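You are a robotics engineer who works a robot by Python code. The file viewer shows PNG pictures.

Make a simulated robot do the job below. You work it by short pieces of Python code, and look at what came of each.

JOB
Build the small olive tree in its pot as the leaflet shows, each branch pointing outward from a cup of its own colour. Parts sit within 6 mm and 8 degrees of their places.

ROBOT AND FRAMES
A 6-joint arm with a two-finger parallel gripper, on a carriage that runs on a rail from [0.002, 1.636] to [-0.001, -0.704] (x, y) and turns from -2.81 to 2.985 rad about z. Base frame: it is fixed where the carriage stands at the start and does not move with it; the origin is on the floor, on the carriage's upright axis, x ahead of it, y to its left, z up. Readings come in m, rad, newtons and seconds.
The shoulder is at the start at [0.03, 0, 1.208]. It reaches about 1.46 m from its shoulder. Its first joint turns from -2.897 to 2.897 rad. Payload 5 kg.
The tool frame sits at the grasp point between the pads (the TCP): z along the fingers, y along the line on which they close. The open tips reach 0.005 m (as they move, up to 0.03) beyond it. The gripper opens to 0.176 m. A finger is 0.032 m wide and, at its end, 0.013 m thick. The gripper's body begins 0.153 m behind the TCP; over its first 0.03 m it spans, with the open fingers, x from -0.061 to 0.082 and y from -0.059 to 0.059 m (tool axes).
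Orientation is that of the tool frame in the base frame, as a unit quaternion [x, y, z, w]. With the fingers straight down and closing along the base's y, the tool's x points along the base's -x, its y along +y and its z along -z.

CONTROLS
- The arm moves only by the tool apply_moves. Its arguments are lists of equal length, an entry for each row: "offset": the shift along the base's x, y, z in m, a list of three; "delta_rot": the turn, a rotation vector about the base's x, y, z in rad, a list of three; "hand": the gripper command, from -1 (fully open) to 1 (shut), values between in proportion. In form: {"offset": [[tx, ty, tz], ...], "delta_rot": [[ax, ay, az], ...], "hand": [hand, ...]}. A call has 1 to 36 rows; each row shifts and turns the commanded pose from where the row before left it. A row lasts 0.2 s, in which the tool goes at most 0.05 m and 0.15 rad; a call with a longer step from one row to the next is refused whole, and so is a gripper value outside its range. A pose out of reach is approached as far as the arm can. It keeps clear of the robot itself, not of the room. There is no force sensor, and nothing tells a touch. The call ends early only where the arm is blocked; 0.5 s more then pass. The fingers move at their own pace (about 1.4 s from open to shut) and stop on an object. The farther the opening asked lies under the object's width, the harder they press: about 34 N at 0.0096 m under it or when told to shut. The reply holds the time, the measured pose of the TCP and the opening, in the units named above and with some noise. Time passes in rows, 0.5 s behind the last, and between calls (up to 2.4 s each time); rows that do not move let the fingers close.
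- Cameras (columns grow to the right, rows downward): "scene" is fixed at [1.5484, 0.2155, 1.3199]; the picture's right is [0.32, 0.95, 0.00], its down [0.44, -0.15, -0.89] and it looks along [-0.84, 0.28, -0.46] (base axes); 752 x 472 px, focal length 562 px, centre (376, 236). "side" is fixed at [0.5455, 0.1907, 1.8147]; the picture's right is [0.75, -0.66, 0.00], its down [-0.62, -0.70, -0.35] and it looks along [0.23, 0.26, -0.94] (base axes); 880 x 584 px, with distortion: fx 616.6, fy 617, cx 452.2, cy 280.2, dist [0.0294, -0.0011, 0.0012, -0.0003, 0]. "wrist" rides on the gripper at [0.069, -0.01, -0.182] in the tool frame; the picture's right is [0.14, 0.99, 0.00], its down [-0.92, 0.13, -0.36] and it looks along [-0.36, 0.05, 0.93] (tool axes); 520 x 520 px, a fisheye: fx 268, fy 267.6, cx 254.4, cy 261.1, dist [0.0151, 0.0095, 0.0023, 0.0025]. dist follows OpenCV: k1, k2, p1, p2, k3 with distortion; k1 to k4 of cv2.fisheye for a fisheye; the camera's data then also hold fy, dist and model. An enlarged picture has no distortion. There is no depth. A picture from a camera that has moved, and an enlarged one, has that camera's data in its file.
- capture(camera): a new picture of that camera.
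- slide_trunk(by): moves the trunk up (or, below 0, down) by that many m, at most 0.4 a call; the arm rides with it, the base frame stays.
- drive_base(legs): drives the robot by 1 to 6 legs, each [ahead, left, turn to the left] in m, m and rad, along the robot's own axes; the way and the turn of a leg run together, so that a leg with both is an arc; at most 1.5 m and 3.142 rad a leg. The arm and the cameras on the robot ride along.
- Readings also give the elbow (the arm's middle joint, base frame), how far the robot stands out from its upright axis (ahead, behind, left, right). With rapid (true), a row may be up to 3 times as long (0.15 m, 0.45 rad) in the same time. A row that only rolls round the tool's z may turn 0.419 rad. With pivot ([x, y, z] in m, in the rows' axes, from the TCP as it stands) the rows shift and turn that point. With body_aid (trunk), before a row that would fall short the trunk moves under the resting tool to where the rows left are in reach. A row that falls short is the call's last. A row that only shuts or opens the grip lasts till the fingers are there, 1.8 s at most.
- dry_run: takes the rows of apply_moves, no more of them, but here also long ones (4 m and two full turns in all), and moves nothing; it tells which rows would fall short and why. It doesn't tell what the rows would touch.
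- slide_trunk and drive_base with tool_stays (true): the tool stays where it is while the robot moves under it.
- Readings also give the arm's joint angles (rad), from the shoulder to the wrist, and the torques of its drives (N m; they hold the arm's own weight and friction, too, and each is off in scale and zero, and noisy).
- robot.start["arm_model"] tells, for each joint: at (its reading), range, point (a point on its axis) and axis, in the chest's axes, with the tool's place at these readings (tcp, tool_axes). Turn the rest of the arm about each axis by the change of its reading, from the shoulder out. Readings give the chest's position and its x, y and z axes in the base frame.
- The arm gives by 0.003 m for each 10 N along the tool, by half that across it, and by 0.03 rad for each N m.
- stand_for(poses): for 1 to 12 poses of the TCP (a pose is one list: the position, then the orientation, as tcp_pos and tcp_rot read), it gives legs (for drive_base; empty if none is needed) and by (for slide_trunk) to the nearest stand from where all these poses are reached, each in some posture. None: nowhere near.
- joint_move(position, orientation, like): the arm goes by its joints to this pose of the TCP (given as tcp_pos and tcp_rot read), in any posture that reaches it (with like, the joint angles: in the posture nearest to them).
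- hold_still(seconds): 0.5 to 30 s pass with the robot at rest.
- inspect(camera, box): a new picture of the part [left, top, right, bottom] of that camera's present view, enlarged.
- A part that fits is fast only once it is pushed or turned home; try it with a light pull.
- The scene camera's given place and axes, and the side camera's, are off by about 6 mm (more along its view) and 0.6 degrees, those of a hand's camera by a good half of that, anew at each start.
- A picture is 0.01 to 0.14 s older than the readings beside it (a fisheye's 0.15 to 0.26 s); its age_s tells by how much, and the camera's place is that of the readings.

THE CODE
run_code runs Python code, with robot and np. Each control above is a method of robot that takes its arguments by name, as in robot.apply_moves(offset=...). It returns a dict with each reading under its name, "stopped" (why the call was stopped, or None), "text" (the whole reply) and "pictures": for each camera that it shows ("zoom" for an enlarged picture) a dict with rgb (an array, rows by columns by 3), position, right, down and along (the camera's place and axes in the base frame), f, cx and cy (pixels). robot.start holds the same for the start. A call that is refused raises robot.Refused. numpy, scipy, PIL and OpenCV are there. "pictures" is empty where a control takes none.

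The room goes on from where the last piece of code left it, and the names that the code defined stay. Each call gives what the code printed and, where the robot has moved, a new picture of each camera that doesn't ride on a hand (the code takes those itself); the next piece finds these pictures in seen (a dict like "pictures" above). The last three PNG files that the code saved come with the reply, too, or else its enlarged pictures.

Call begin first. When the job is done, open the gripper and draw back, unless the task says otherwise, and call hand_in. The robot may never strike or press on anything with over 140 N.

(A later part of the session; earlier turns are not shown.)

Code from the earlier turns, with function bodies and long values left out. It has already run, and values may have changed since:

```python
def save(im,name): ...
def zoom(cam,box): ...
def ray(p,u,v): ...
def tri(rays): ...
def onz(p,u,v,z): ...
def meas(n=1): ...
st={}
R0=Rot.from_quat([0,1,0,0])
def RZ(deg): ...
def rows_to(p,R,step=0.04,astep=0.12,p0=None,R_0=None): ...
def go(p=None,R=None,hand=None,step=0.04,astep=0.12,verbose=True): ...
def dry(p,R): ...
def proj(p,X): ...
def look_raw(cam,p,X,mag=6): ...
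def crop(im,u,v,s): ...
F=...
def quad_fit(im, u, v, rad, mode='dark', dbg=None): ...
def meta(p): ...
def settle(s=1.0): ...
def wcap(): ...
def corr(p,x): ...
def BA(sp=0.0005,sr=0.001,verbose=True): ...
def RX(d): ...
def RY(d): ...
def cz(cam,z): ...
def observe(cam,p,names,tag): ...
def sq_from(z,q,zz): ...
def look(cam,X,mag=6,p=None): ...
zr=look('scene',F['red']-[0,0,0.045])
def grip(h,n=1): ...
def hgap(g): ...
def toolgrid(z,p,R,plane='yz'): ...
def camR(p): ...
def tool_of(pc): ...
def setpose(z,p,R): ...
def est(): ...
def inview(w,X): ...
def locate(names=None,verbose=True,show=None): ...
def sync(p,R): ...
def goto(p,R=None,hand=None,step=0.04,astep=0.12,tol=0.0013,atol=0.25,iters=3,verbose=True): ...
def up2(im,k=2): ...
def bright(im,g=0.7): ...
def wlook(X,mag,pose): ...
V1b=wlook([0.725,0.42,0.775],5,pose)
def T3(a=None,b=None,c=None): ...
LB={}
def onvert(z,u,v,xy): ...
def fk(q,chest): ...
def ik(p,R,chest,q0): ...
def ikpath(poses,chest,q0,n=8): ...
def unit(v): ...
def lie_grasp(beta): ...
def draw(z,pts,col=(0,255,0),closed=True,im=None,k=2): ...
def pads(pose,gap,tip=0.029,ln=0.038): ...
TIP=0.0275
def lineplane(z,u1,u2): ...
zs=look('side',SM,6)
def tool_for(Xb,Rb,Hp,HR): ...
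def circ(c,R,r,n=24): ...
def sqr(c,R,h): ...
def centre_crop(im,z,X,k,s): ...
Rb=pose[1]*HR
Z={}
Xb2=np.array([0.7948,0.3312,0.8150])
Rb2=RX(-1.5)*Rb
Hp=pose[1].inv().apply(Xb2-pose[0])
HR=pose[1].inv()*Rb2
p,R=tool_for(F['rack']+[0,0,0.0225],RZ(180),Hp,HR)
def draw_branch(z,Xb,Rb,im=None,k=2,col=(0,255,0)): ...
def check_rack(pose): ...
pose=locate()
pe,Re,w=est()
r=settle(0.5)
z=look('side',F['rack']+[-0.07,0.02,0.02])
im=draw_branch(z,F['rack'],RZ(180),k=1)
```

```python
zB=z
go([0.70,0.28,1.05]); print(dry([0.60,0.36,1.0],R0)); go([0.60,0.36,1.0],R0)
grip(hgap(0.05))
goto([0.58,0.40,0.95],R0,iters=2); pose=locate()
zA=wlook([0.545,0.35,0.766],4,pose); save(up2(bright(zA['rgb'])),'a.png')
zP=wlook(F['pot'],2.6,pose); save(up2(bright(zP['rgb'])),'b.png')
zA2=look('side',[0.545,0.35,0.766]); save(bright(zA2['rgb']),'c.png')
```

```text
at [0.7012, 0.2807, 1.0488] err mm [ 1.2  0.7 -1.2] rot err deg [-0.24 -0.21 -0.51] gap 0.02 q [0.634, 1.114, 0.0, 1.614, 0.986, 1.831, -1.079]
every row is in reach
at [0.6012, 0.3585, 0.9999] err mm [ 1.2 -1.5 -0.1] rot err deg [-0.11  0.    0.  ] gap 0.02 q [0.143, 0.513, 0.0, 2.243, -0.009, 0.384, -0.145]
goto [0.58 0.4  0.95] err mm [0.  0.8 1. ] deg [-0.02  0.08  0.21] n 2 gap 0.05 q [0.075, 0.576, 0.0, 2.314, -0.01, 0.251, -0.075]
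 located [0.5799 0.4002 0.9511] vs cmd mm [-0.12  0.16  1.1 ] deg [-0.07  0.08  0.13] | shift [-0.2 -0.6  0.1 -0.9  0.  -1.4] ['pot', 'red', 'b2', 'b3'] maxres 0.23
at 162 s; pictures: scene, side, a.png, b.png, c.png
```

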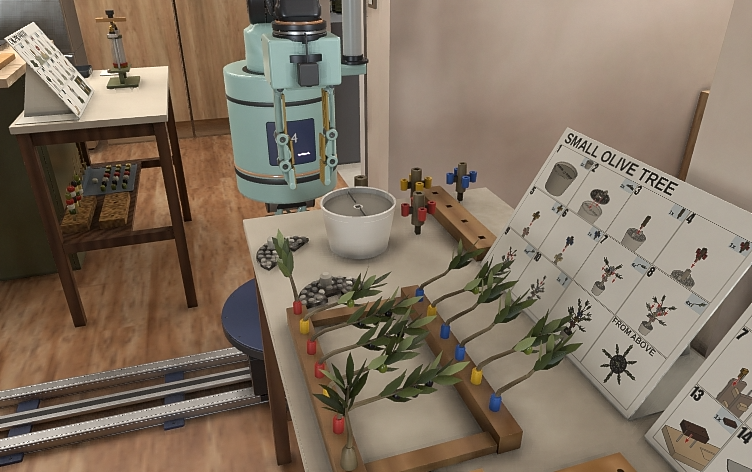

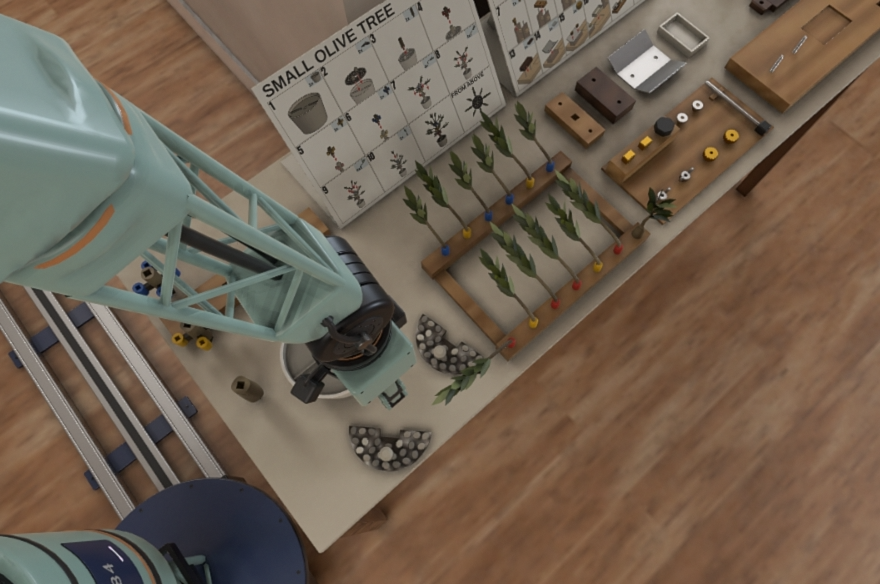

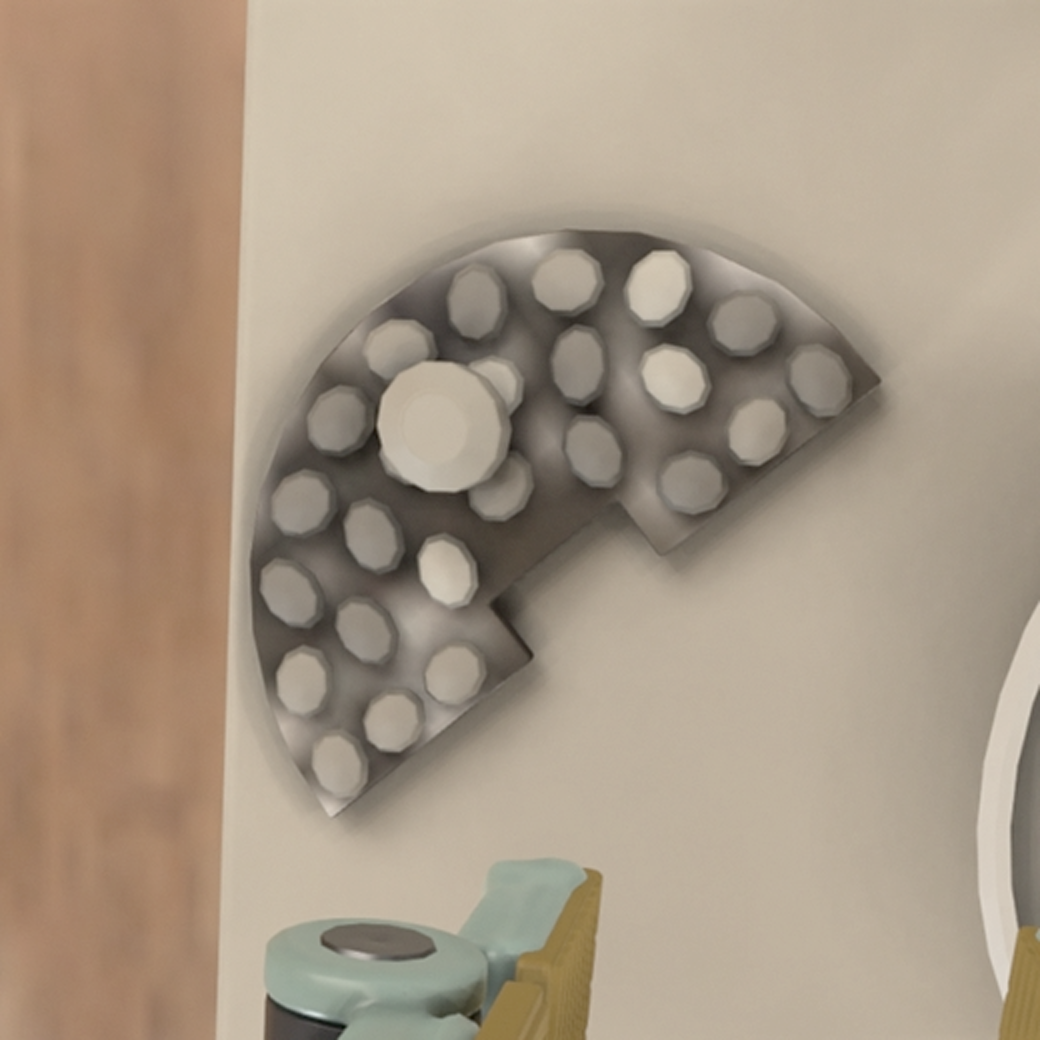

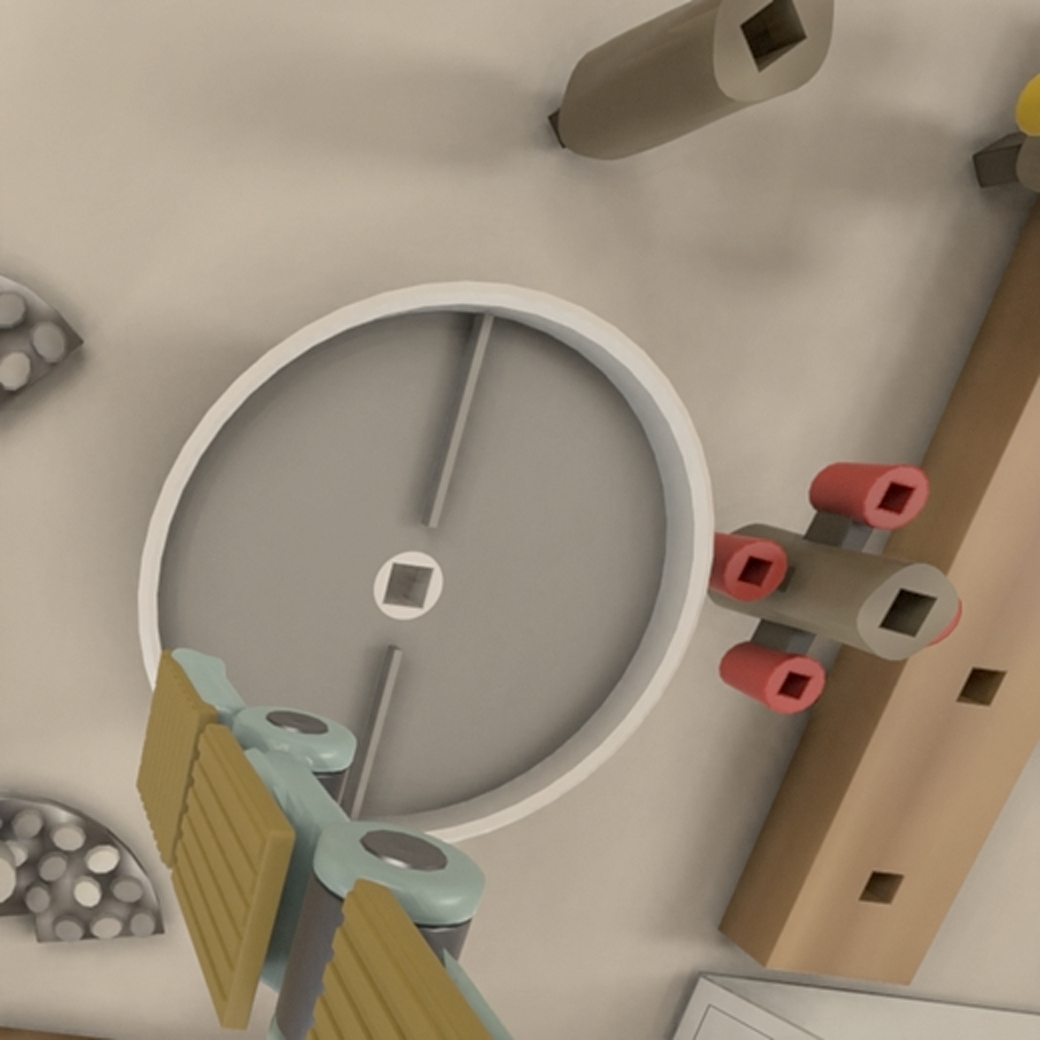

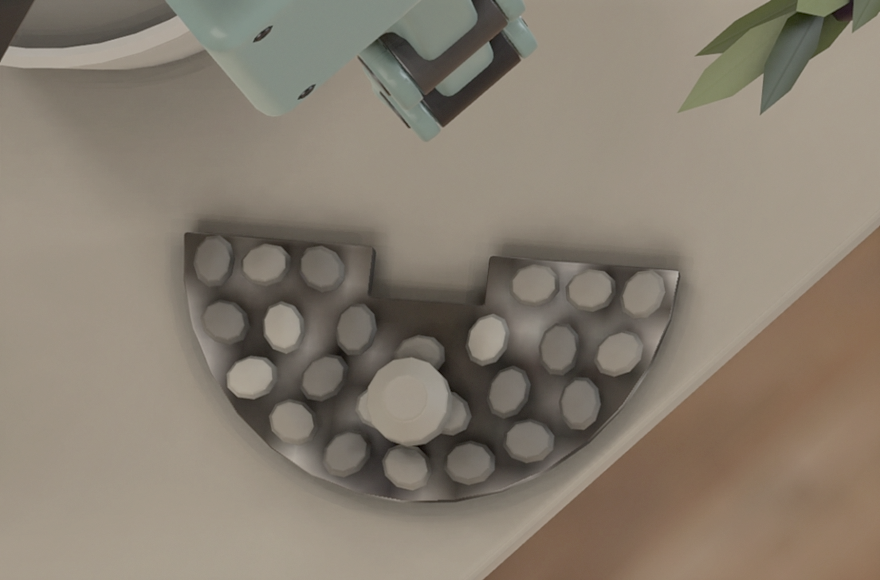

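```python
GA={}
for n,a_,b_ in [('c1',(881,380),(185,233)),('c2',(331,817),(679,271)),('n1',(663,555),(373,247)),('n2',(531,657),(490,256)),('knob',(435,428),(405,398))]:
    X,e=tri([ray(zA,a_[0]/2,a_[1]/2),ray(zA2,*b_)]); zz=0.793 if n=='knob' else 0.7665
    GA[n]=(onz(zA,a_[0]/2,a_[1]/2,zz)+onz(zA2,*b_,zz))/2; print(n,X,np.round(e[0]*1000,1),onz(zA,a_[0]/2,a_[1]/2,zz),onz(zA2,*b_,zz))
dA=unit(GA['c2']-GA['c1']); mA=(GA['c1']+GA['c2'])/2; nA=np.cross([0,0,1],dA); nA*=np.sign(nA@(GA['knob']-mA))
print('len',np.linalg.norm(GA['c2']-GA['c1']),'normal az',np.degrees(np.arctan2(nA[1],nA[0])),'knob',(GA['knob']-mA)@dA,(GA['knob']-mA)@nA)
for uv in [(420,502),(330,481),(250,435),(206,360),(560,458),(640,378)]:
    X=onz(zA2,*uv,0.7665)-mA; print(np.round([X@dA,X@nA],4))
print('pot')
for uv in [(666,520),(655,440),(590,356),(645,640),(520,780)]:
    X=onz(zP,uv[0]/2,uv[1]/2,0.8508)-F['pot']; print(X,np.hypot(*X[:2]))
for uv in [(482,316),(492,316),(427,526),(437,526),(392,648),(402,650)]:
    print(onz(zP,uv[0]/2,uv[1]/2,0.856)-F['pot'])
print('rim',onvert(zs if False else zr,484/2,330/2,F['pot'][:2]+0.079*np.array([0.35,0.937])))
GB={n:onz(zB,*uv,0.793 if n=='knob' else 0.7665) for n,uv in [('c1',(145,22)),('n1',(284,121)),('n2',(375,186)),('knob',(243,248))]}
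for n,uv in [('c1',(911,570)),('c2',(7,648)),('n1',(566,600)),('n2',(350,620))]: print(n,onz(V1b,uv[0]/2,uv[1]/2,0.7665),GB.get(n))
print(GB['knob'],LB['knob'])
```

```text
c1 [0.5013 0.4082 0.767 ] 0.1 [0.5012 0.4082 0.7665] [0.5014 0.4083 0.7665]
c2 [0.5975 0.3104 0.7675] 0.0 [0.5977 0.3102 0.7665] [0.5976 0.3106 0.7665]
n1 [0.5381 0.3713 0.7653] 0.1 [0.5379 0.3713 0.7665] [0.5381 0.3711 0.7665]
n2 [0.5607 0.3478 0.7667] 0.2 [0.5606 0.3477 0.7665] [0.5609 0.348  0.7665]
knob [0.5202 0.3304 0.7928] 0.1 [0.5202 0.3305 0.793 ] [0.5201 0.3304 0.793 ]
len 0.1373402817622886 normal az -135.4382798202157 knob -2.4738312613513706e-06 0.041157709568630414
[0.0041 0.0659]
[-0.0208  0.0623]
[-0.0439  0.052 ]
[-0.0584  0.0333]
[0.0407 0.0517]
[0.0604 0.0292]
pot
[-0.027  0.065  0.   ] 0.070352873626336
[-0.0466  0.0546  0.    ] 0.07178994030665047
[-0.0643  0.0306  0.    ] 0.07117395965121892
[0.006  0.0711 0.    ] 0.07132664605631729
[0.0523 0.0491 0.    ] 0.07173000552103757
[-0.0692 -0.0019  0.0052]
[-0.0695  0.0005  0.0052]
[-0.0171 -0.0013  0.0052]
[-0.0175  0.0014  0.0052]
[ 0.0169 -0.0017  0.0052]
[0.0171 0.0012 0.0052]
rim [0.58   0.5742 0.8653]
c1 [0.7188 0.4757 0.7665] [0.7184 0.476  0.7665]
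c2 [0.7487 0.3419 0.7665] None
n1 [0.7302 0.425  0.7665] [0.7296 0.4256 0.7665]
n2 [0.7375 0.393  0.7665] [0.7367 0.3932 0.7665]
[0.6916 0.3992 0.793 ] [0.6933 0.4003 0.793 ]
at 162 s; pictures: none, as the robot has not moved
```

```python
cB1=np.array([0.7186,0.4758,0.7665]); cB2=np.array([0.7484,0.342,0.7665]); dB=unit(cB2-cB1); nB=np.cross(dB,[0,0,1]); nB*=np.sign(-nB[0]); kB=(cB1+cB2)/2+nB*0.04116; print(kB,np.degrees(np.arctan2(nB[1],nB[0])))
kB=np.array([0.6925,0.3996,0.793]); azB=np.degrees(np.arctan2(nB[1],nB[0]))
kA=GA['knob']; azA=-135.44
def Raz(az,tilt=0):
    # tool x towards azimuth az; the tool's back leans by tilt towards that azimuth
    return RZ(az)*RY(tilt)*RZ(180)*R0
print(Raz(90,20).as_matrix())
for yb,zc in ((0.447,1.2073),(0.447,1.05),(0.75,1.05)):
    print(yb,zc); ch=[0,yb,zc]
    for nm,p,R in [('A',[0.52,0.33,0.80],Raz(44.56)),('potA',[0.553,0.458,0.89],Raz(90)),('trunk',[0.417,0.549,0.86],Raz(180)),('blue',[0.408,0.80,0.86],Raz(180)),('top',[0.553,0.503,1.2],Raz(180)),('r180',[0.51,0.503,1.0],Raz(180,22)),('r0',[0.6,0.503,1.0],Raz(0,22)),('r90',[0.553,0.55,1.0],Raz(90,22)),('far',[1.11,0.33,0.82],Raz(90))]:
        q,e=ik(np.array(p),R,ch,[0,0.6,0,2,0,0.6,0.1]); print('  ',nm,np.round(q,2),round(e,4))
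```

```text
[0.6933 0.4    0.7665] -167.44399062513796
[[ 0.      1.     -0.    ]
 [ 0.9397 -0.     -0.342 ]
 [-0.342   0.     -0.9397]]
0.447 1.2073
   A [ 0.23  0.84  0.    2.42 -0.   -0.12  2.13] 0.0
   potA [-0.02  0.67  0.    2.39  0.    0.08  1.59] 0.0
   trunk [-0.26  0.73  0.    2.65 -0.   -0.24  0.26] 0.0
   blue [-0.75  0.73  0.    2.4   0.    0.01  0.75] 0.0
   top [-0.11  0.19  0.    2.18  0.    0.78  0.11] 0.0
   r180 [-0.16  0.43  0.    2.71  0.16 -0.38 -0.  ] 0.0
   r0 [-0.08  0.65  0.    1.98  0.04  0.89  3.19] 0.0
   r90 [-0.41  0.55  0.    2.27 -0.66  0.59  2.58] 0.0
   far [0.11 1.34 0.   0.68 0.   1.13 1.46] 0.0
0.447 1.05
   A [0.23 0.53 0.   2.41 0.   0.19 2.13] 0.0
   potA [-0.02  0.39  0.    2.33  0.    0.42  1.59] 0.0
   trunk [-0.26  0.35  0.    2.6   0.    0.2   0.26] 0.0
   blue [-0.75  0.44  0.    2.36  0.    0.35  0.75] 0.0
   top [-0.11  0.06  0.    1.96  0.    1.12  0.11] 0.0
   r180 [-0.16  0.07  0.    2.56 -0.4   0.15  0.54] 0.0
   r0 [-0.08  0.47  0.    1.89  0.03  1.17  3.2 ] 0.0
   r90 [-0.41  0.32  0.    2.16 -0.46  0.88  2.32] 0.0
   far [0.11 1.2  0.   0.65 0.   1.29 1.46] 0.0
0.75 1.05
   A [0.71 0.63 0.   2.11 0.   0.4  1.66] 0.0
   potA [0.51 0.46 0.   2.17 0.   0.51 1.06] 0.0
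   trunk [ 0.48  0.37  0.    2.52  0.    0.24 -0.48] 0.0
   blue [-0.13  0.34  0.    2.63  0.    0.17  0.13] 0.0
   top [ 0.44  0.13  0.    1.86  0.    1.14 -0.44] 0.0
   r180 [ 0.61  0.16  0.    2.43  0.75  0.32 -1.3 ] 0.0
   r0 [ 0.34  0.52  0.    1.79 -0.14  1.2   2.87] 0.0
   r90 [ 0.14  0.27  0.    2.25 -0.64  0.67  1.94] 0.0
   far [0.37 1.41 0.   0.16 0.   1.5  1.2 ] 0.0184
at 162 s; pictures: none, as the robot has not moved
```

```python
def resync():
    settle(1); pe,Re,w=est(); sync(pe,Re)
def base_to(y):
    r=st['last']; x0,y0,h=r['robot x, y, heading']
    r=robot.drive_base(legs=[[float((y-y0)*np.sin(h)),float((y-y0)*np.cos(h)),float(-h)]],tool_stays=True); st['last']=r
    print('base',r['robot x, y, heading'],r['stopped'],r['tcp_pos']); resync()
go([0.62,0.45,1.03],Raz(150))
r=robot.slide_trunk(by=-0.15,tool_stays=True); print(r['stopped'],r['tcp_pos'],r['chest position']); resync()
base_to(0.95)
grip(hgap(0.036))
go([0.52,0.33,0.97],Raz(44.56))
PgA=np.array([kA[0],kA[1],0.7735+TIP])
goto(PgA+[0,0,0.035],Raz(44.56)); pose=locate()
def show_knob(k,pose,name):
    z=wlook(k,4,pose); im=draw(z,circ(k,RZ(0),0.0055)); im=draw(z,circ(k-[0,0,0.006],RZ(0),0.011),im=im)
    c=pose[0]+pose[1].apply([0,0.0003,0]); c[2]=k[2]; im=draw(z,circ(c,RZ(0),0.002),(255,0,255),im=im); save(im,name)
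show_knob(kA,pose,'a.png')
```

```text
at [0.6202, 0.4489, 1.0297] err mm [ 0.2 -1.1 -0.3] rot err deg [-0.11  0.03 -0.02] gap 0.05 q [-0.014, 0.478, 0.0, 2.201, -0.002, 0.464, 0.531]
None [0.6203, 0.4487, 1.03] [0.0005, 0.4471, 1.0608]
base [0.0018, 0.94, 0.001] None [0.6202, 0.4413, 1.0294]
at [0.5202, 0.3309, 0.9689] err mm [ 0.2  0.9 -1.1] rot err deg [ 0.24 -0.27  0.  ] gap 0.036 q [0.897, 0.586, 0.0, 1.7, 0.009, 0.857, 1.461]
goto [0.5202 0.3304 0.836 ] err mm [ 0.  -0.4 -0.2] deg [-0.    0.07 -0.08] n 2 gap 0.036 q [0.894, 0.723, 0.0, 1.775, -0.003, 0.646, 1.475]
 located [0.5202 0.33   0.8358] vs cmd mm [ 0.02 -0.4  -0.24] deg [-0.    0.07 -0.08] | shift [0. 0. 0. 0. 0. 0.] [] maxres None
at 187 s; pictures: scene, side, a.png
```

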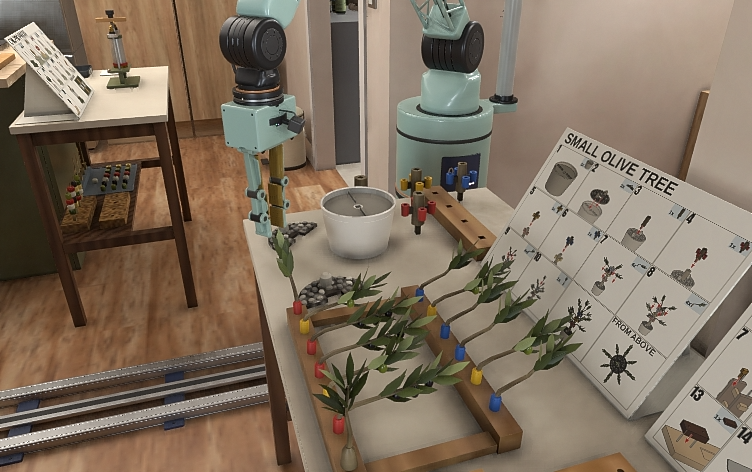

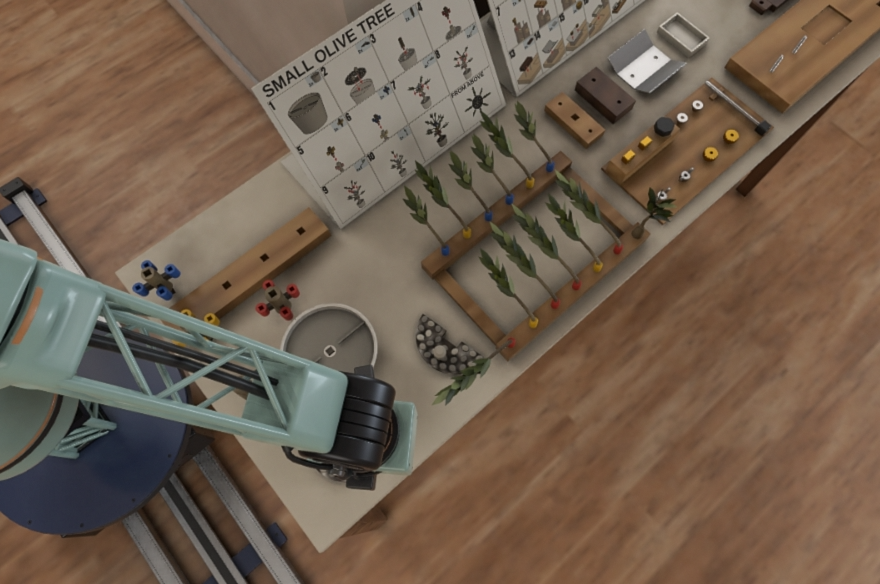

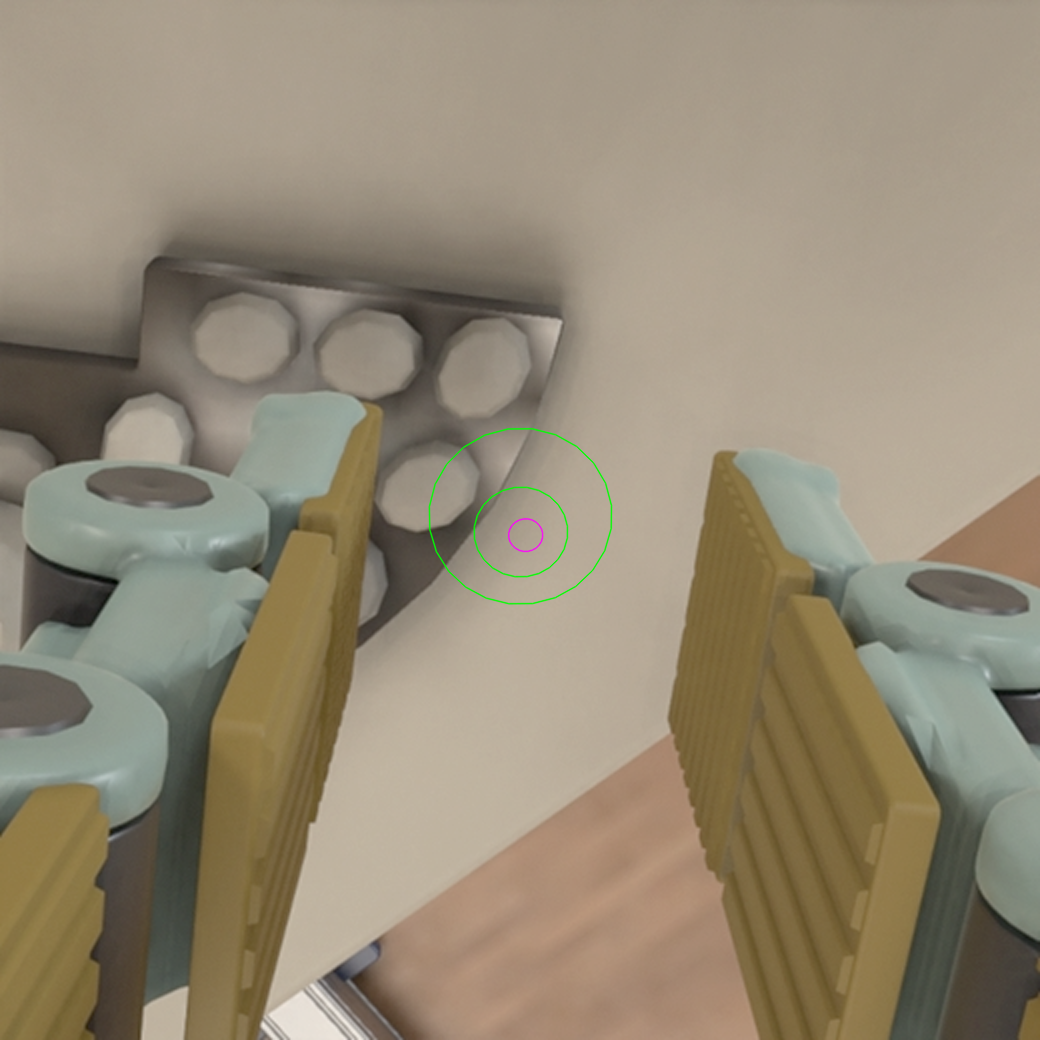

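```python
go([0.52,0.36,0.95]); settle(1); pose=locate(show=None)
w=wcap(); save(up2(w['rgb']),'a.png')
zA=wlook([0.495,0.39,0.766],3.5,pose); save(up2(bright(zA['rgb'])),'b.png')
z=look('scene',[0.5,0.42,0.79],4); save(up2(bright(z['rgb'])),'c.png')
```

```text
at [0.5203, 0.3552, 0.9498] err mm [ 0.3 -4.8 -0.2] rot err deg [-0.36 -0.02 -0.04] gap 0.036 q [0.871, 0.576, 0.0, 1.768, -0.005, 0.792, 1.497]
 located [0.519  0.3564 0.9505] vs cmd mm [-0.95 -3.63  0.49] deg [ 0.02  0.15 -0.09] | shift [-1.4  0.2 -0.1  0.   0.4 -0.5] ['pot', 'trunk'] maxres 0.15
at 189 s; pictures: scene, side, a.png, b.png, c.png
```

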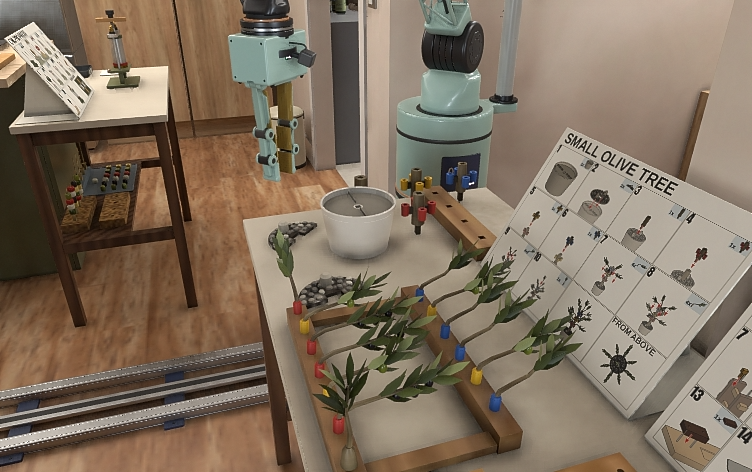

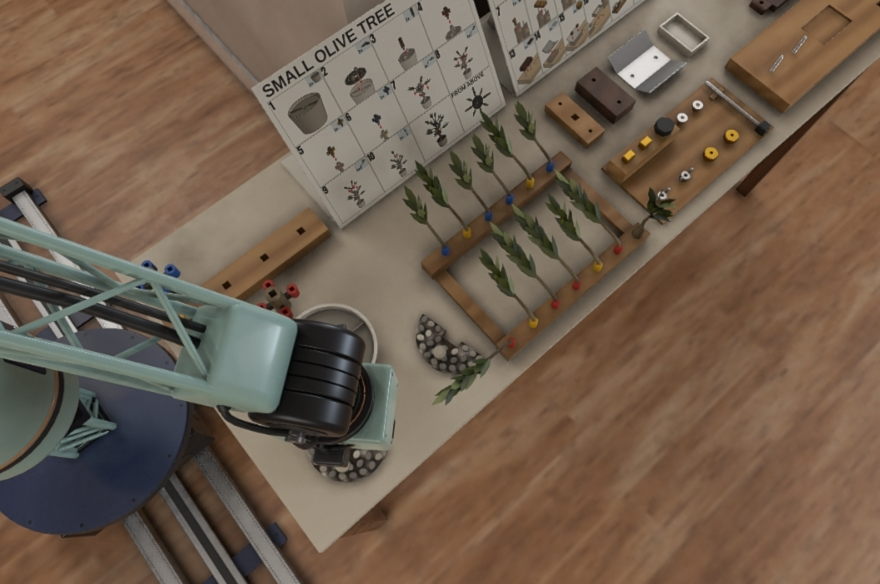

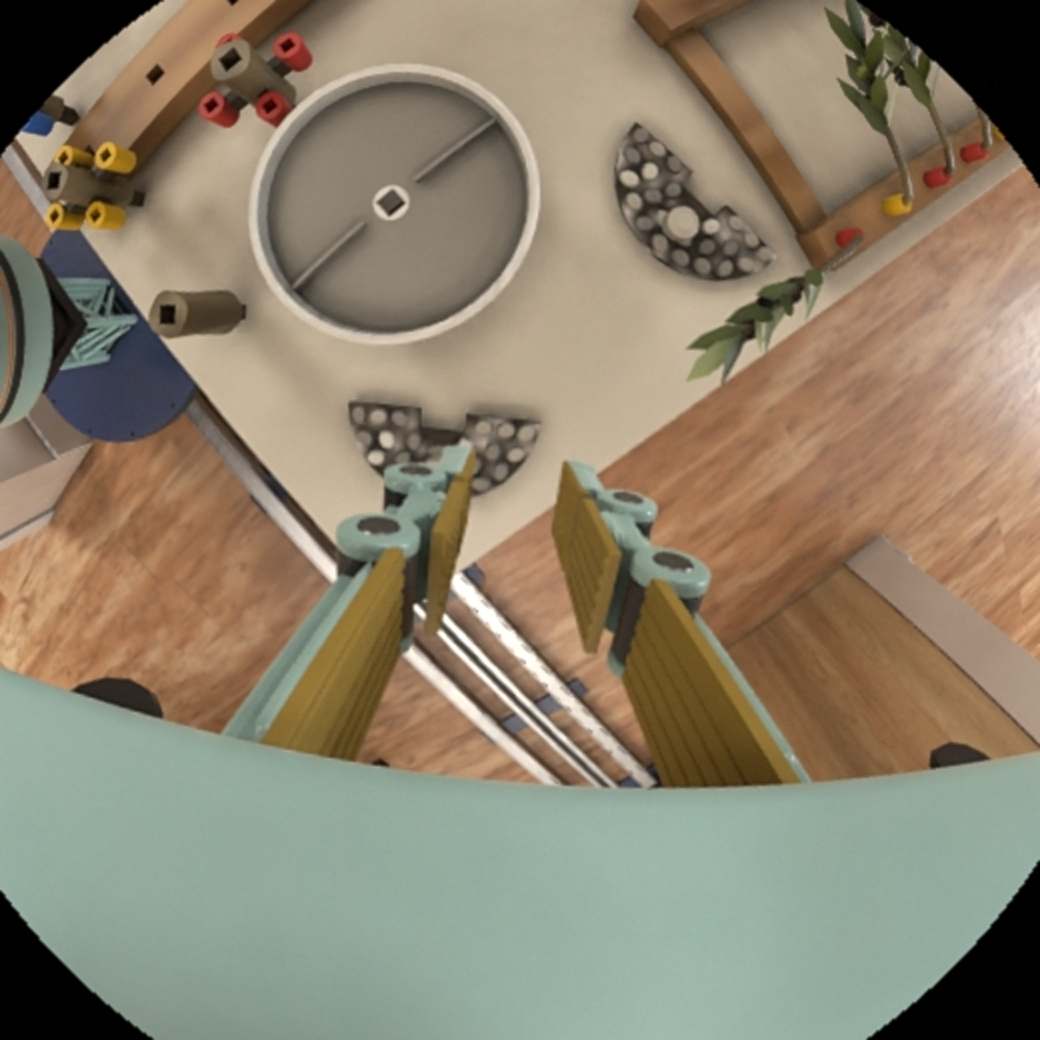

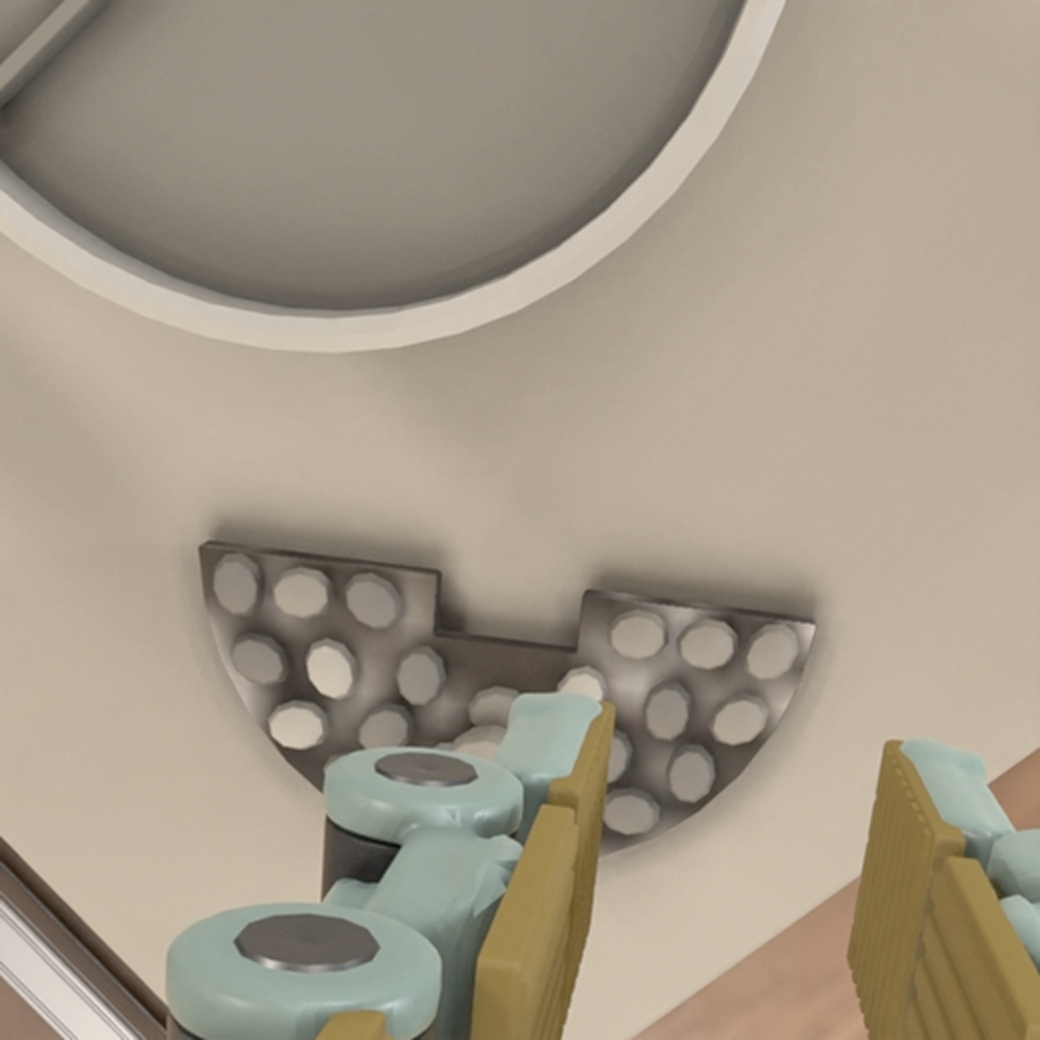

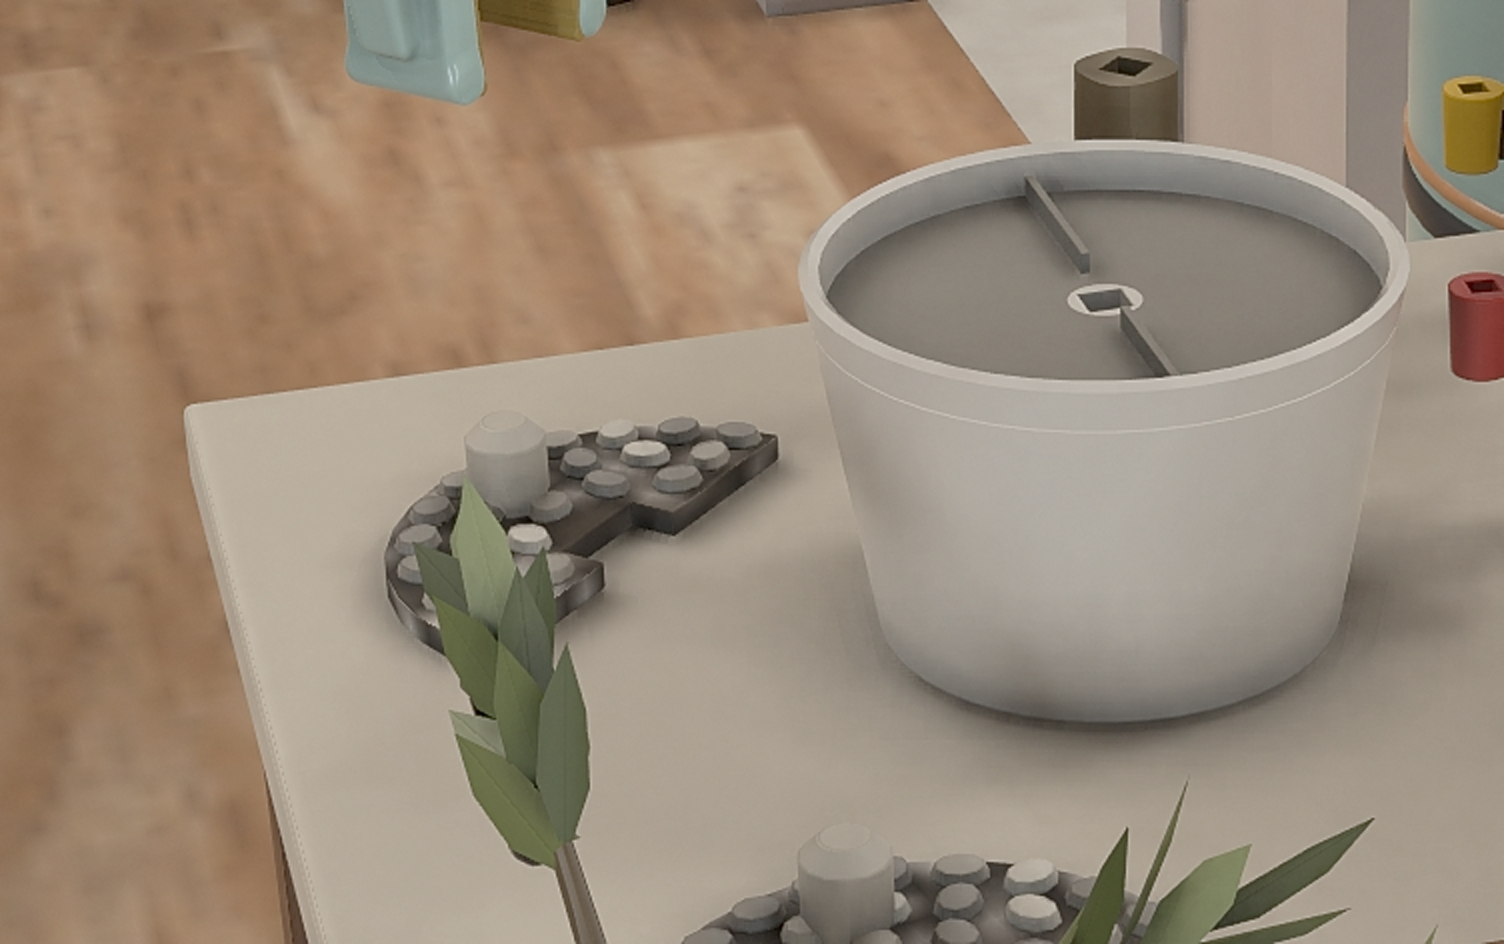

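```python
c1=onz(zA,199/2,547/2,0.7665); c2=onz(zA,815/2,626/2,0.7665); print(c1,c2,np.linalg.norm(c2-c1))
dA=unit(c2-c1); nA=np.cross([0,0,1],dA); nA*=np.sign(-nA[0]); kA=(c1+c2)/2+nA*0.04116; kA[2]=0.793; azA=np.degrees(np.arctan2(nA[1],nA[0])); print(kA,azA)
sync(*pose)
go([kA[0],kA[1],0.92],Raz(azA+180))
PgA=np.array([kA[0],kA[1],0.7735+TIP])
goto(PgA+[0,0,0.03],Raz(azA+180)); pose=locate()
show_knob(kA,pose,'a.png')
```

```text
[0.4378 0.4405 0.7665] [0.5346 0.3431 0.7665] 0.13733575193268505
[0.457  0.3628 0.793 ] -135.16394379434763
at [0.4585, 0.3655, 0.9208] err mm [1.5 2.7 0.8] rot err deg [-0.02 -0.26  0.09] gap 0.036 q [0.932, 0.555, 0.0, 1.897, 0.007, 0.684, 1.421]
goto [0.457  0.3628 0.831 ] err mm [ 0.5 -0.1 -0.6] deg [ 0.03 -0.14  0.06] n 2 gap 0.036 q [0.934, 0.665, 0.0, 1.936, 0.003, 0.539, 1.421]
 located [0.4575 0.3627 0.8304] vs cmd mm [ 0.49 -0.07 -0.59] deg [ 0.03 -0.14  0.06] | shift [0. 0. 0. 0. 0. 0.] [] maxres None
at 193 s; pictures: scene, side, a.png
```

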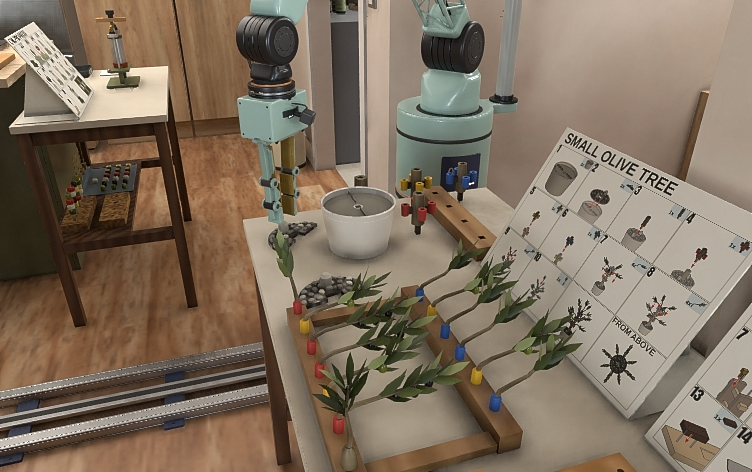

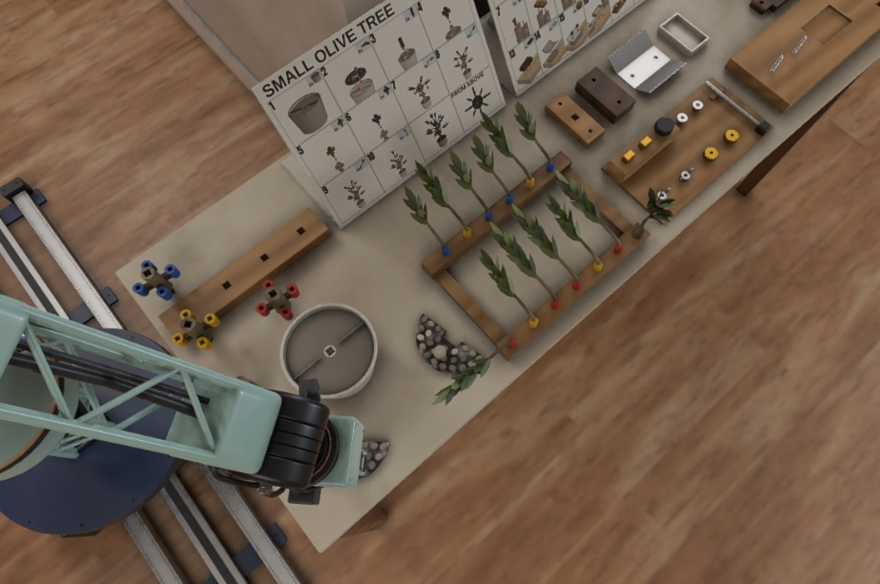

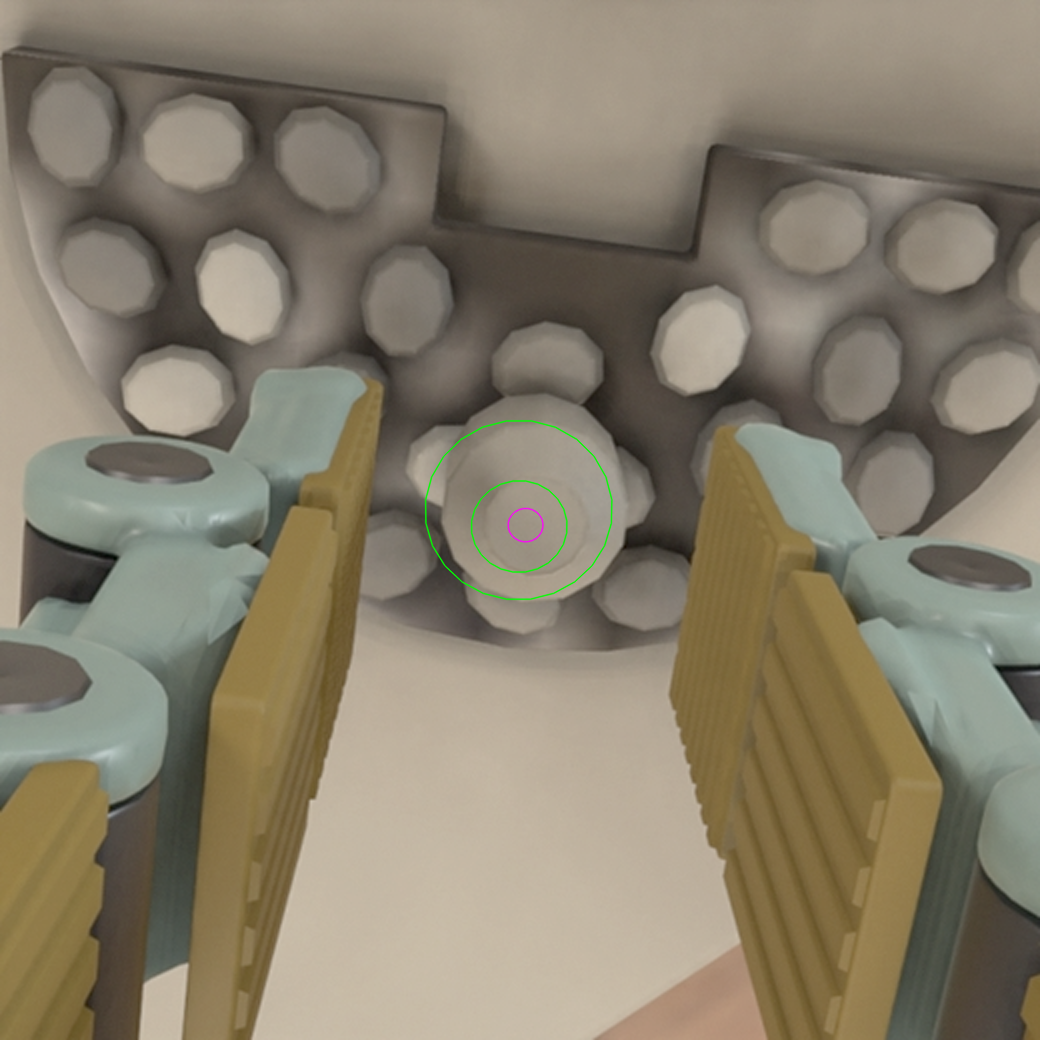

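```python
go(st['p']+st['R'].apply([0,0.001,0.030]),step=0.008); r=settle(0.7); print(r['joint torques'])
r=grip(hgap(0.023)); r=grip(1); r=settle(0.7); print(r['finger_gap'],r['joint torques']); pgrasp=est()[:2]; print(pgrasp[0])
go(st['p']+[0,0,0.03],step=0.008); go(st['p']+[0,0,0.11]); r=settle(1); print(r['finger_gap'],r['joint torques'])
pe,Re,w=est(); zH=wlook(pe+Re.apply([0.02,0,0.035]),2.7,(pe,Re)); poseH=(pe,Re); save(up2(bright(zH['rgb'])),'a.png')
z=look('scene',pe+[0,0,-0.03],5); save(up2(bright(z['rgb'])),'b.png')
```

```text
at [0.46, 0.3613, 0.8014] err mm [ 2.3 -0.8  0.4] rot err deg [-0.3   0.12  0.09] gap 0.036 q [0.93, 0.705, 0.0, 1.941, -0.01, 0.496, 1.436]
[2.19, -55.55, -2.9, -7.17, 0.17, 0.01, -0.47]
0.0221 [2.32, -57.32, -2.73, -7.79, 0.14, 0.12, -0.51]
[0.4587 0.3617 0.8003]
at [0.4606, 0.3624, 0.8299] err mm [ 2.9  0.3 -1.1] rot err deg [-0.19  0.17 -0.17] gap 0.0221 q [0.93, 0.667, 0.0, 1.93, -0.007, 0.543, 1.436]
at [0.4606, 0.3631, 0.9408] err mm [ 2.9  1.  -0.2] rot err deg [-0.09  0.21 -0.17] gap 0.0221 q [0.93, 0.538, 0.0, 1.874, -0.005, 0.73, 1.436]
0.0221 [2.36, -52.95, -2.66, -11.52, 0.14, 0.16, -0.54]
at 200 s; pictures: scene, side, a.png, b.png
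```

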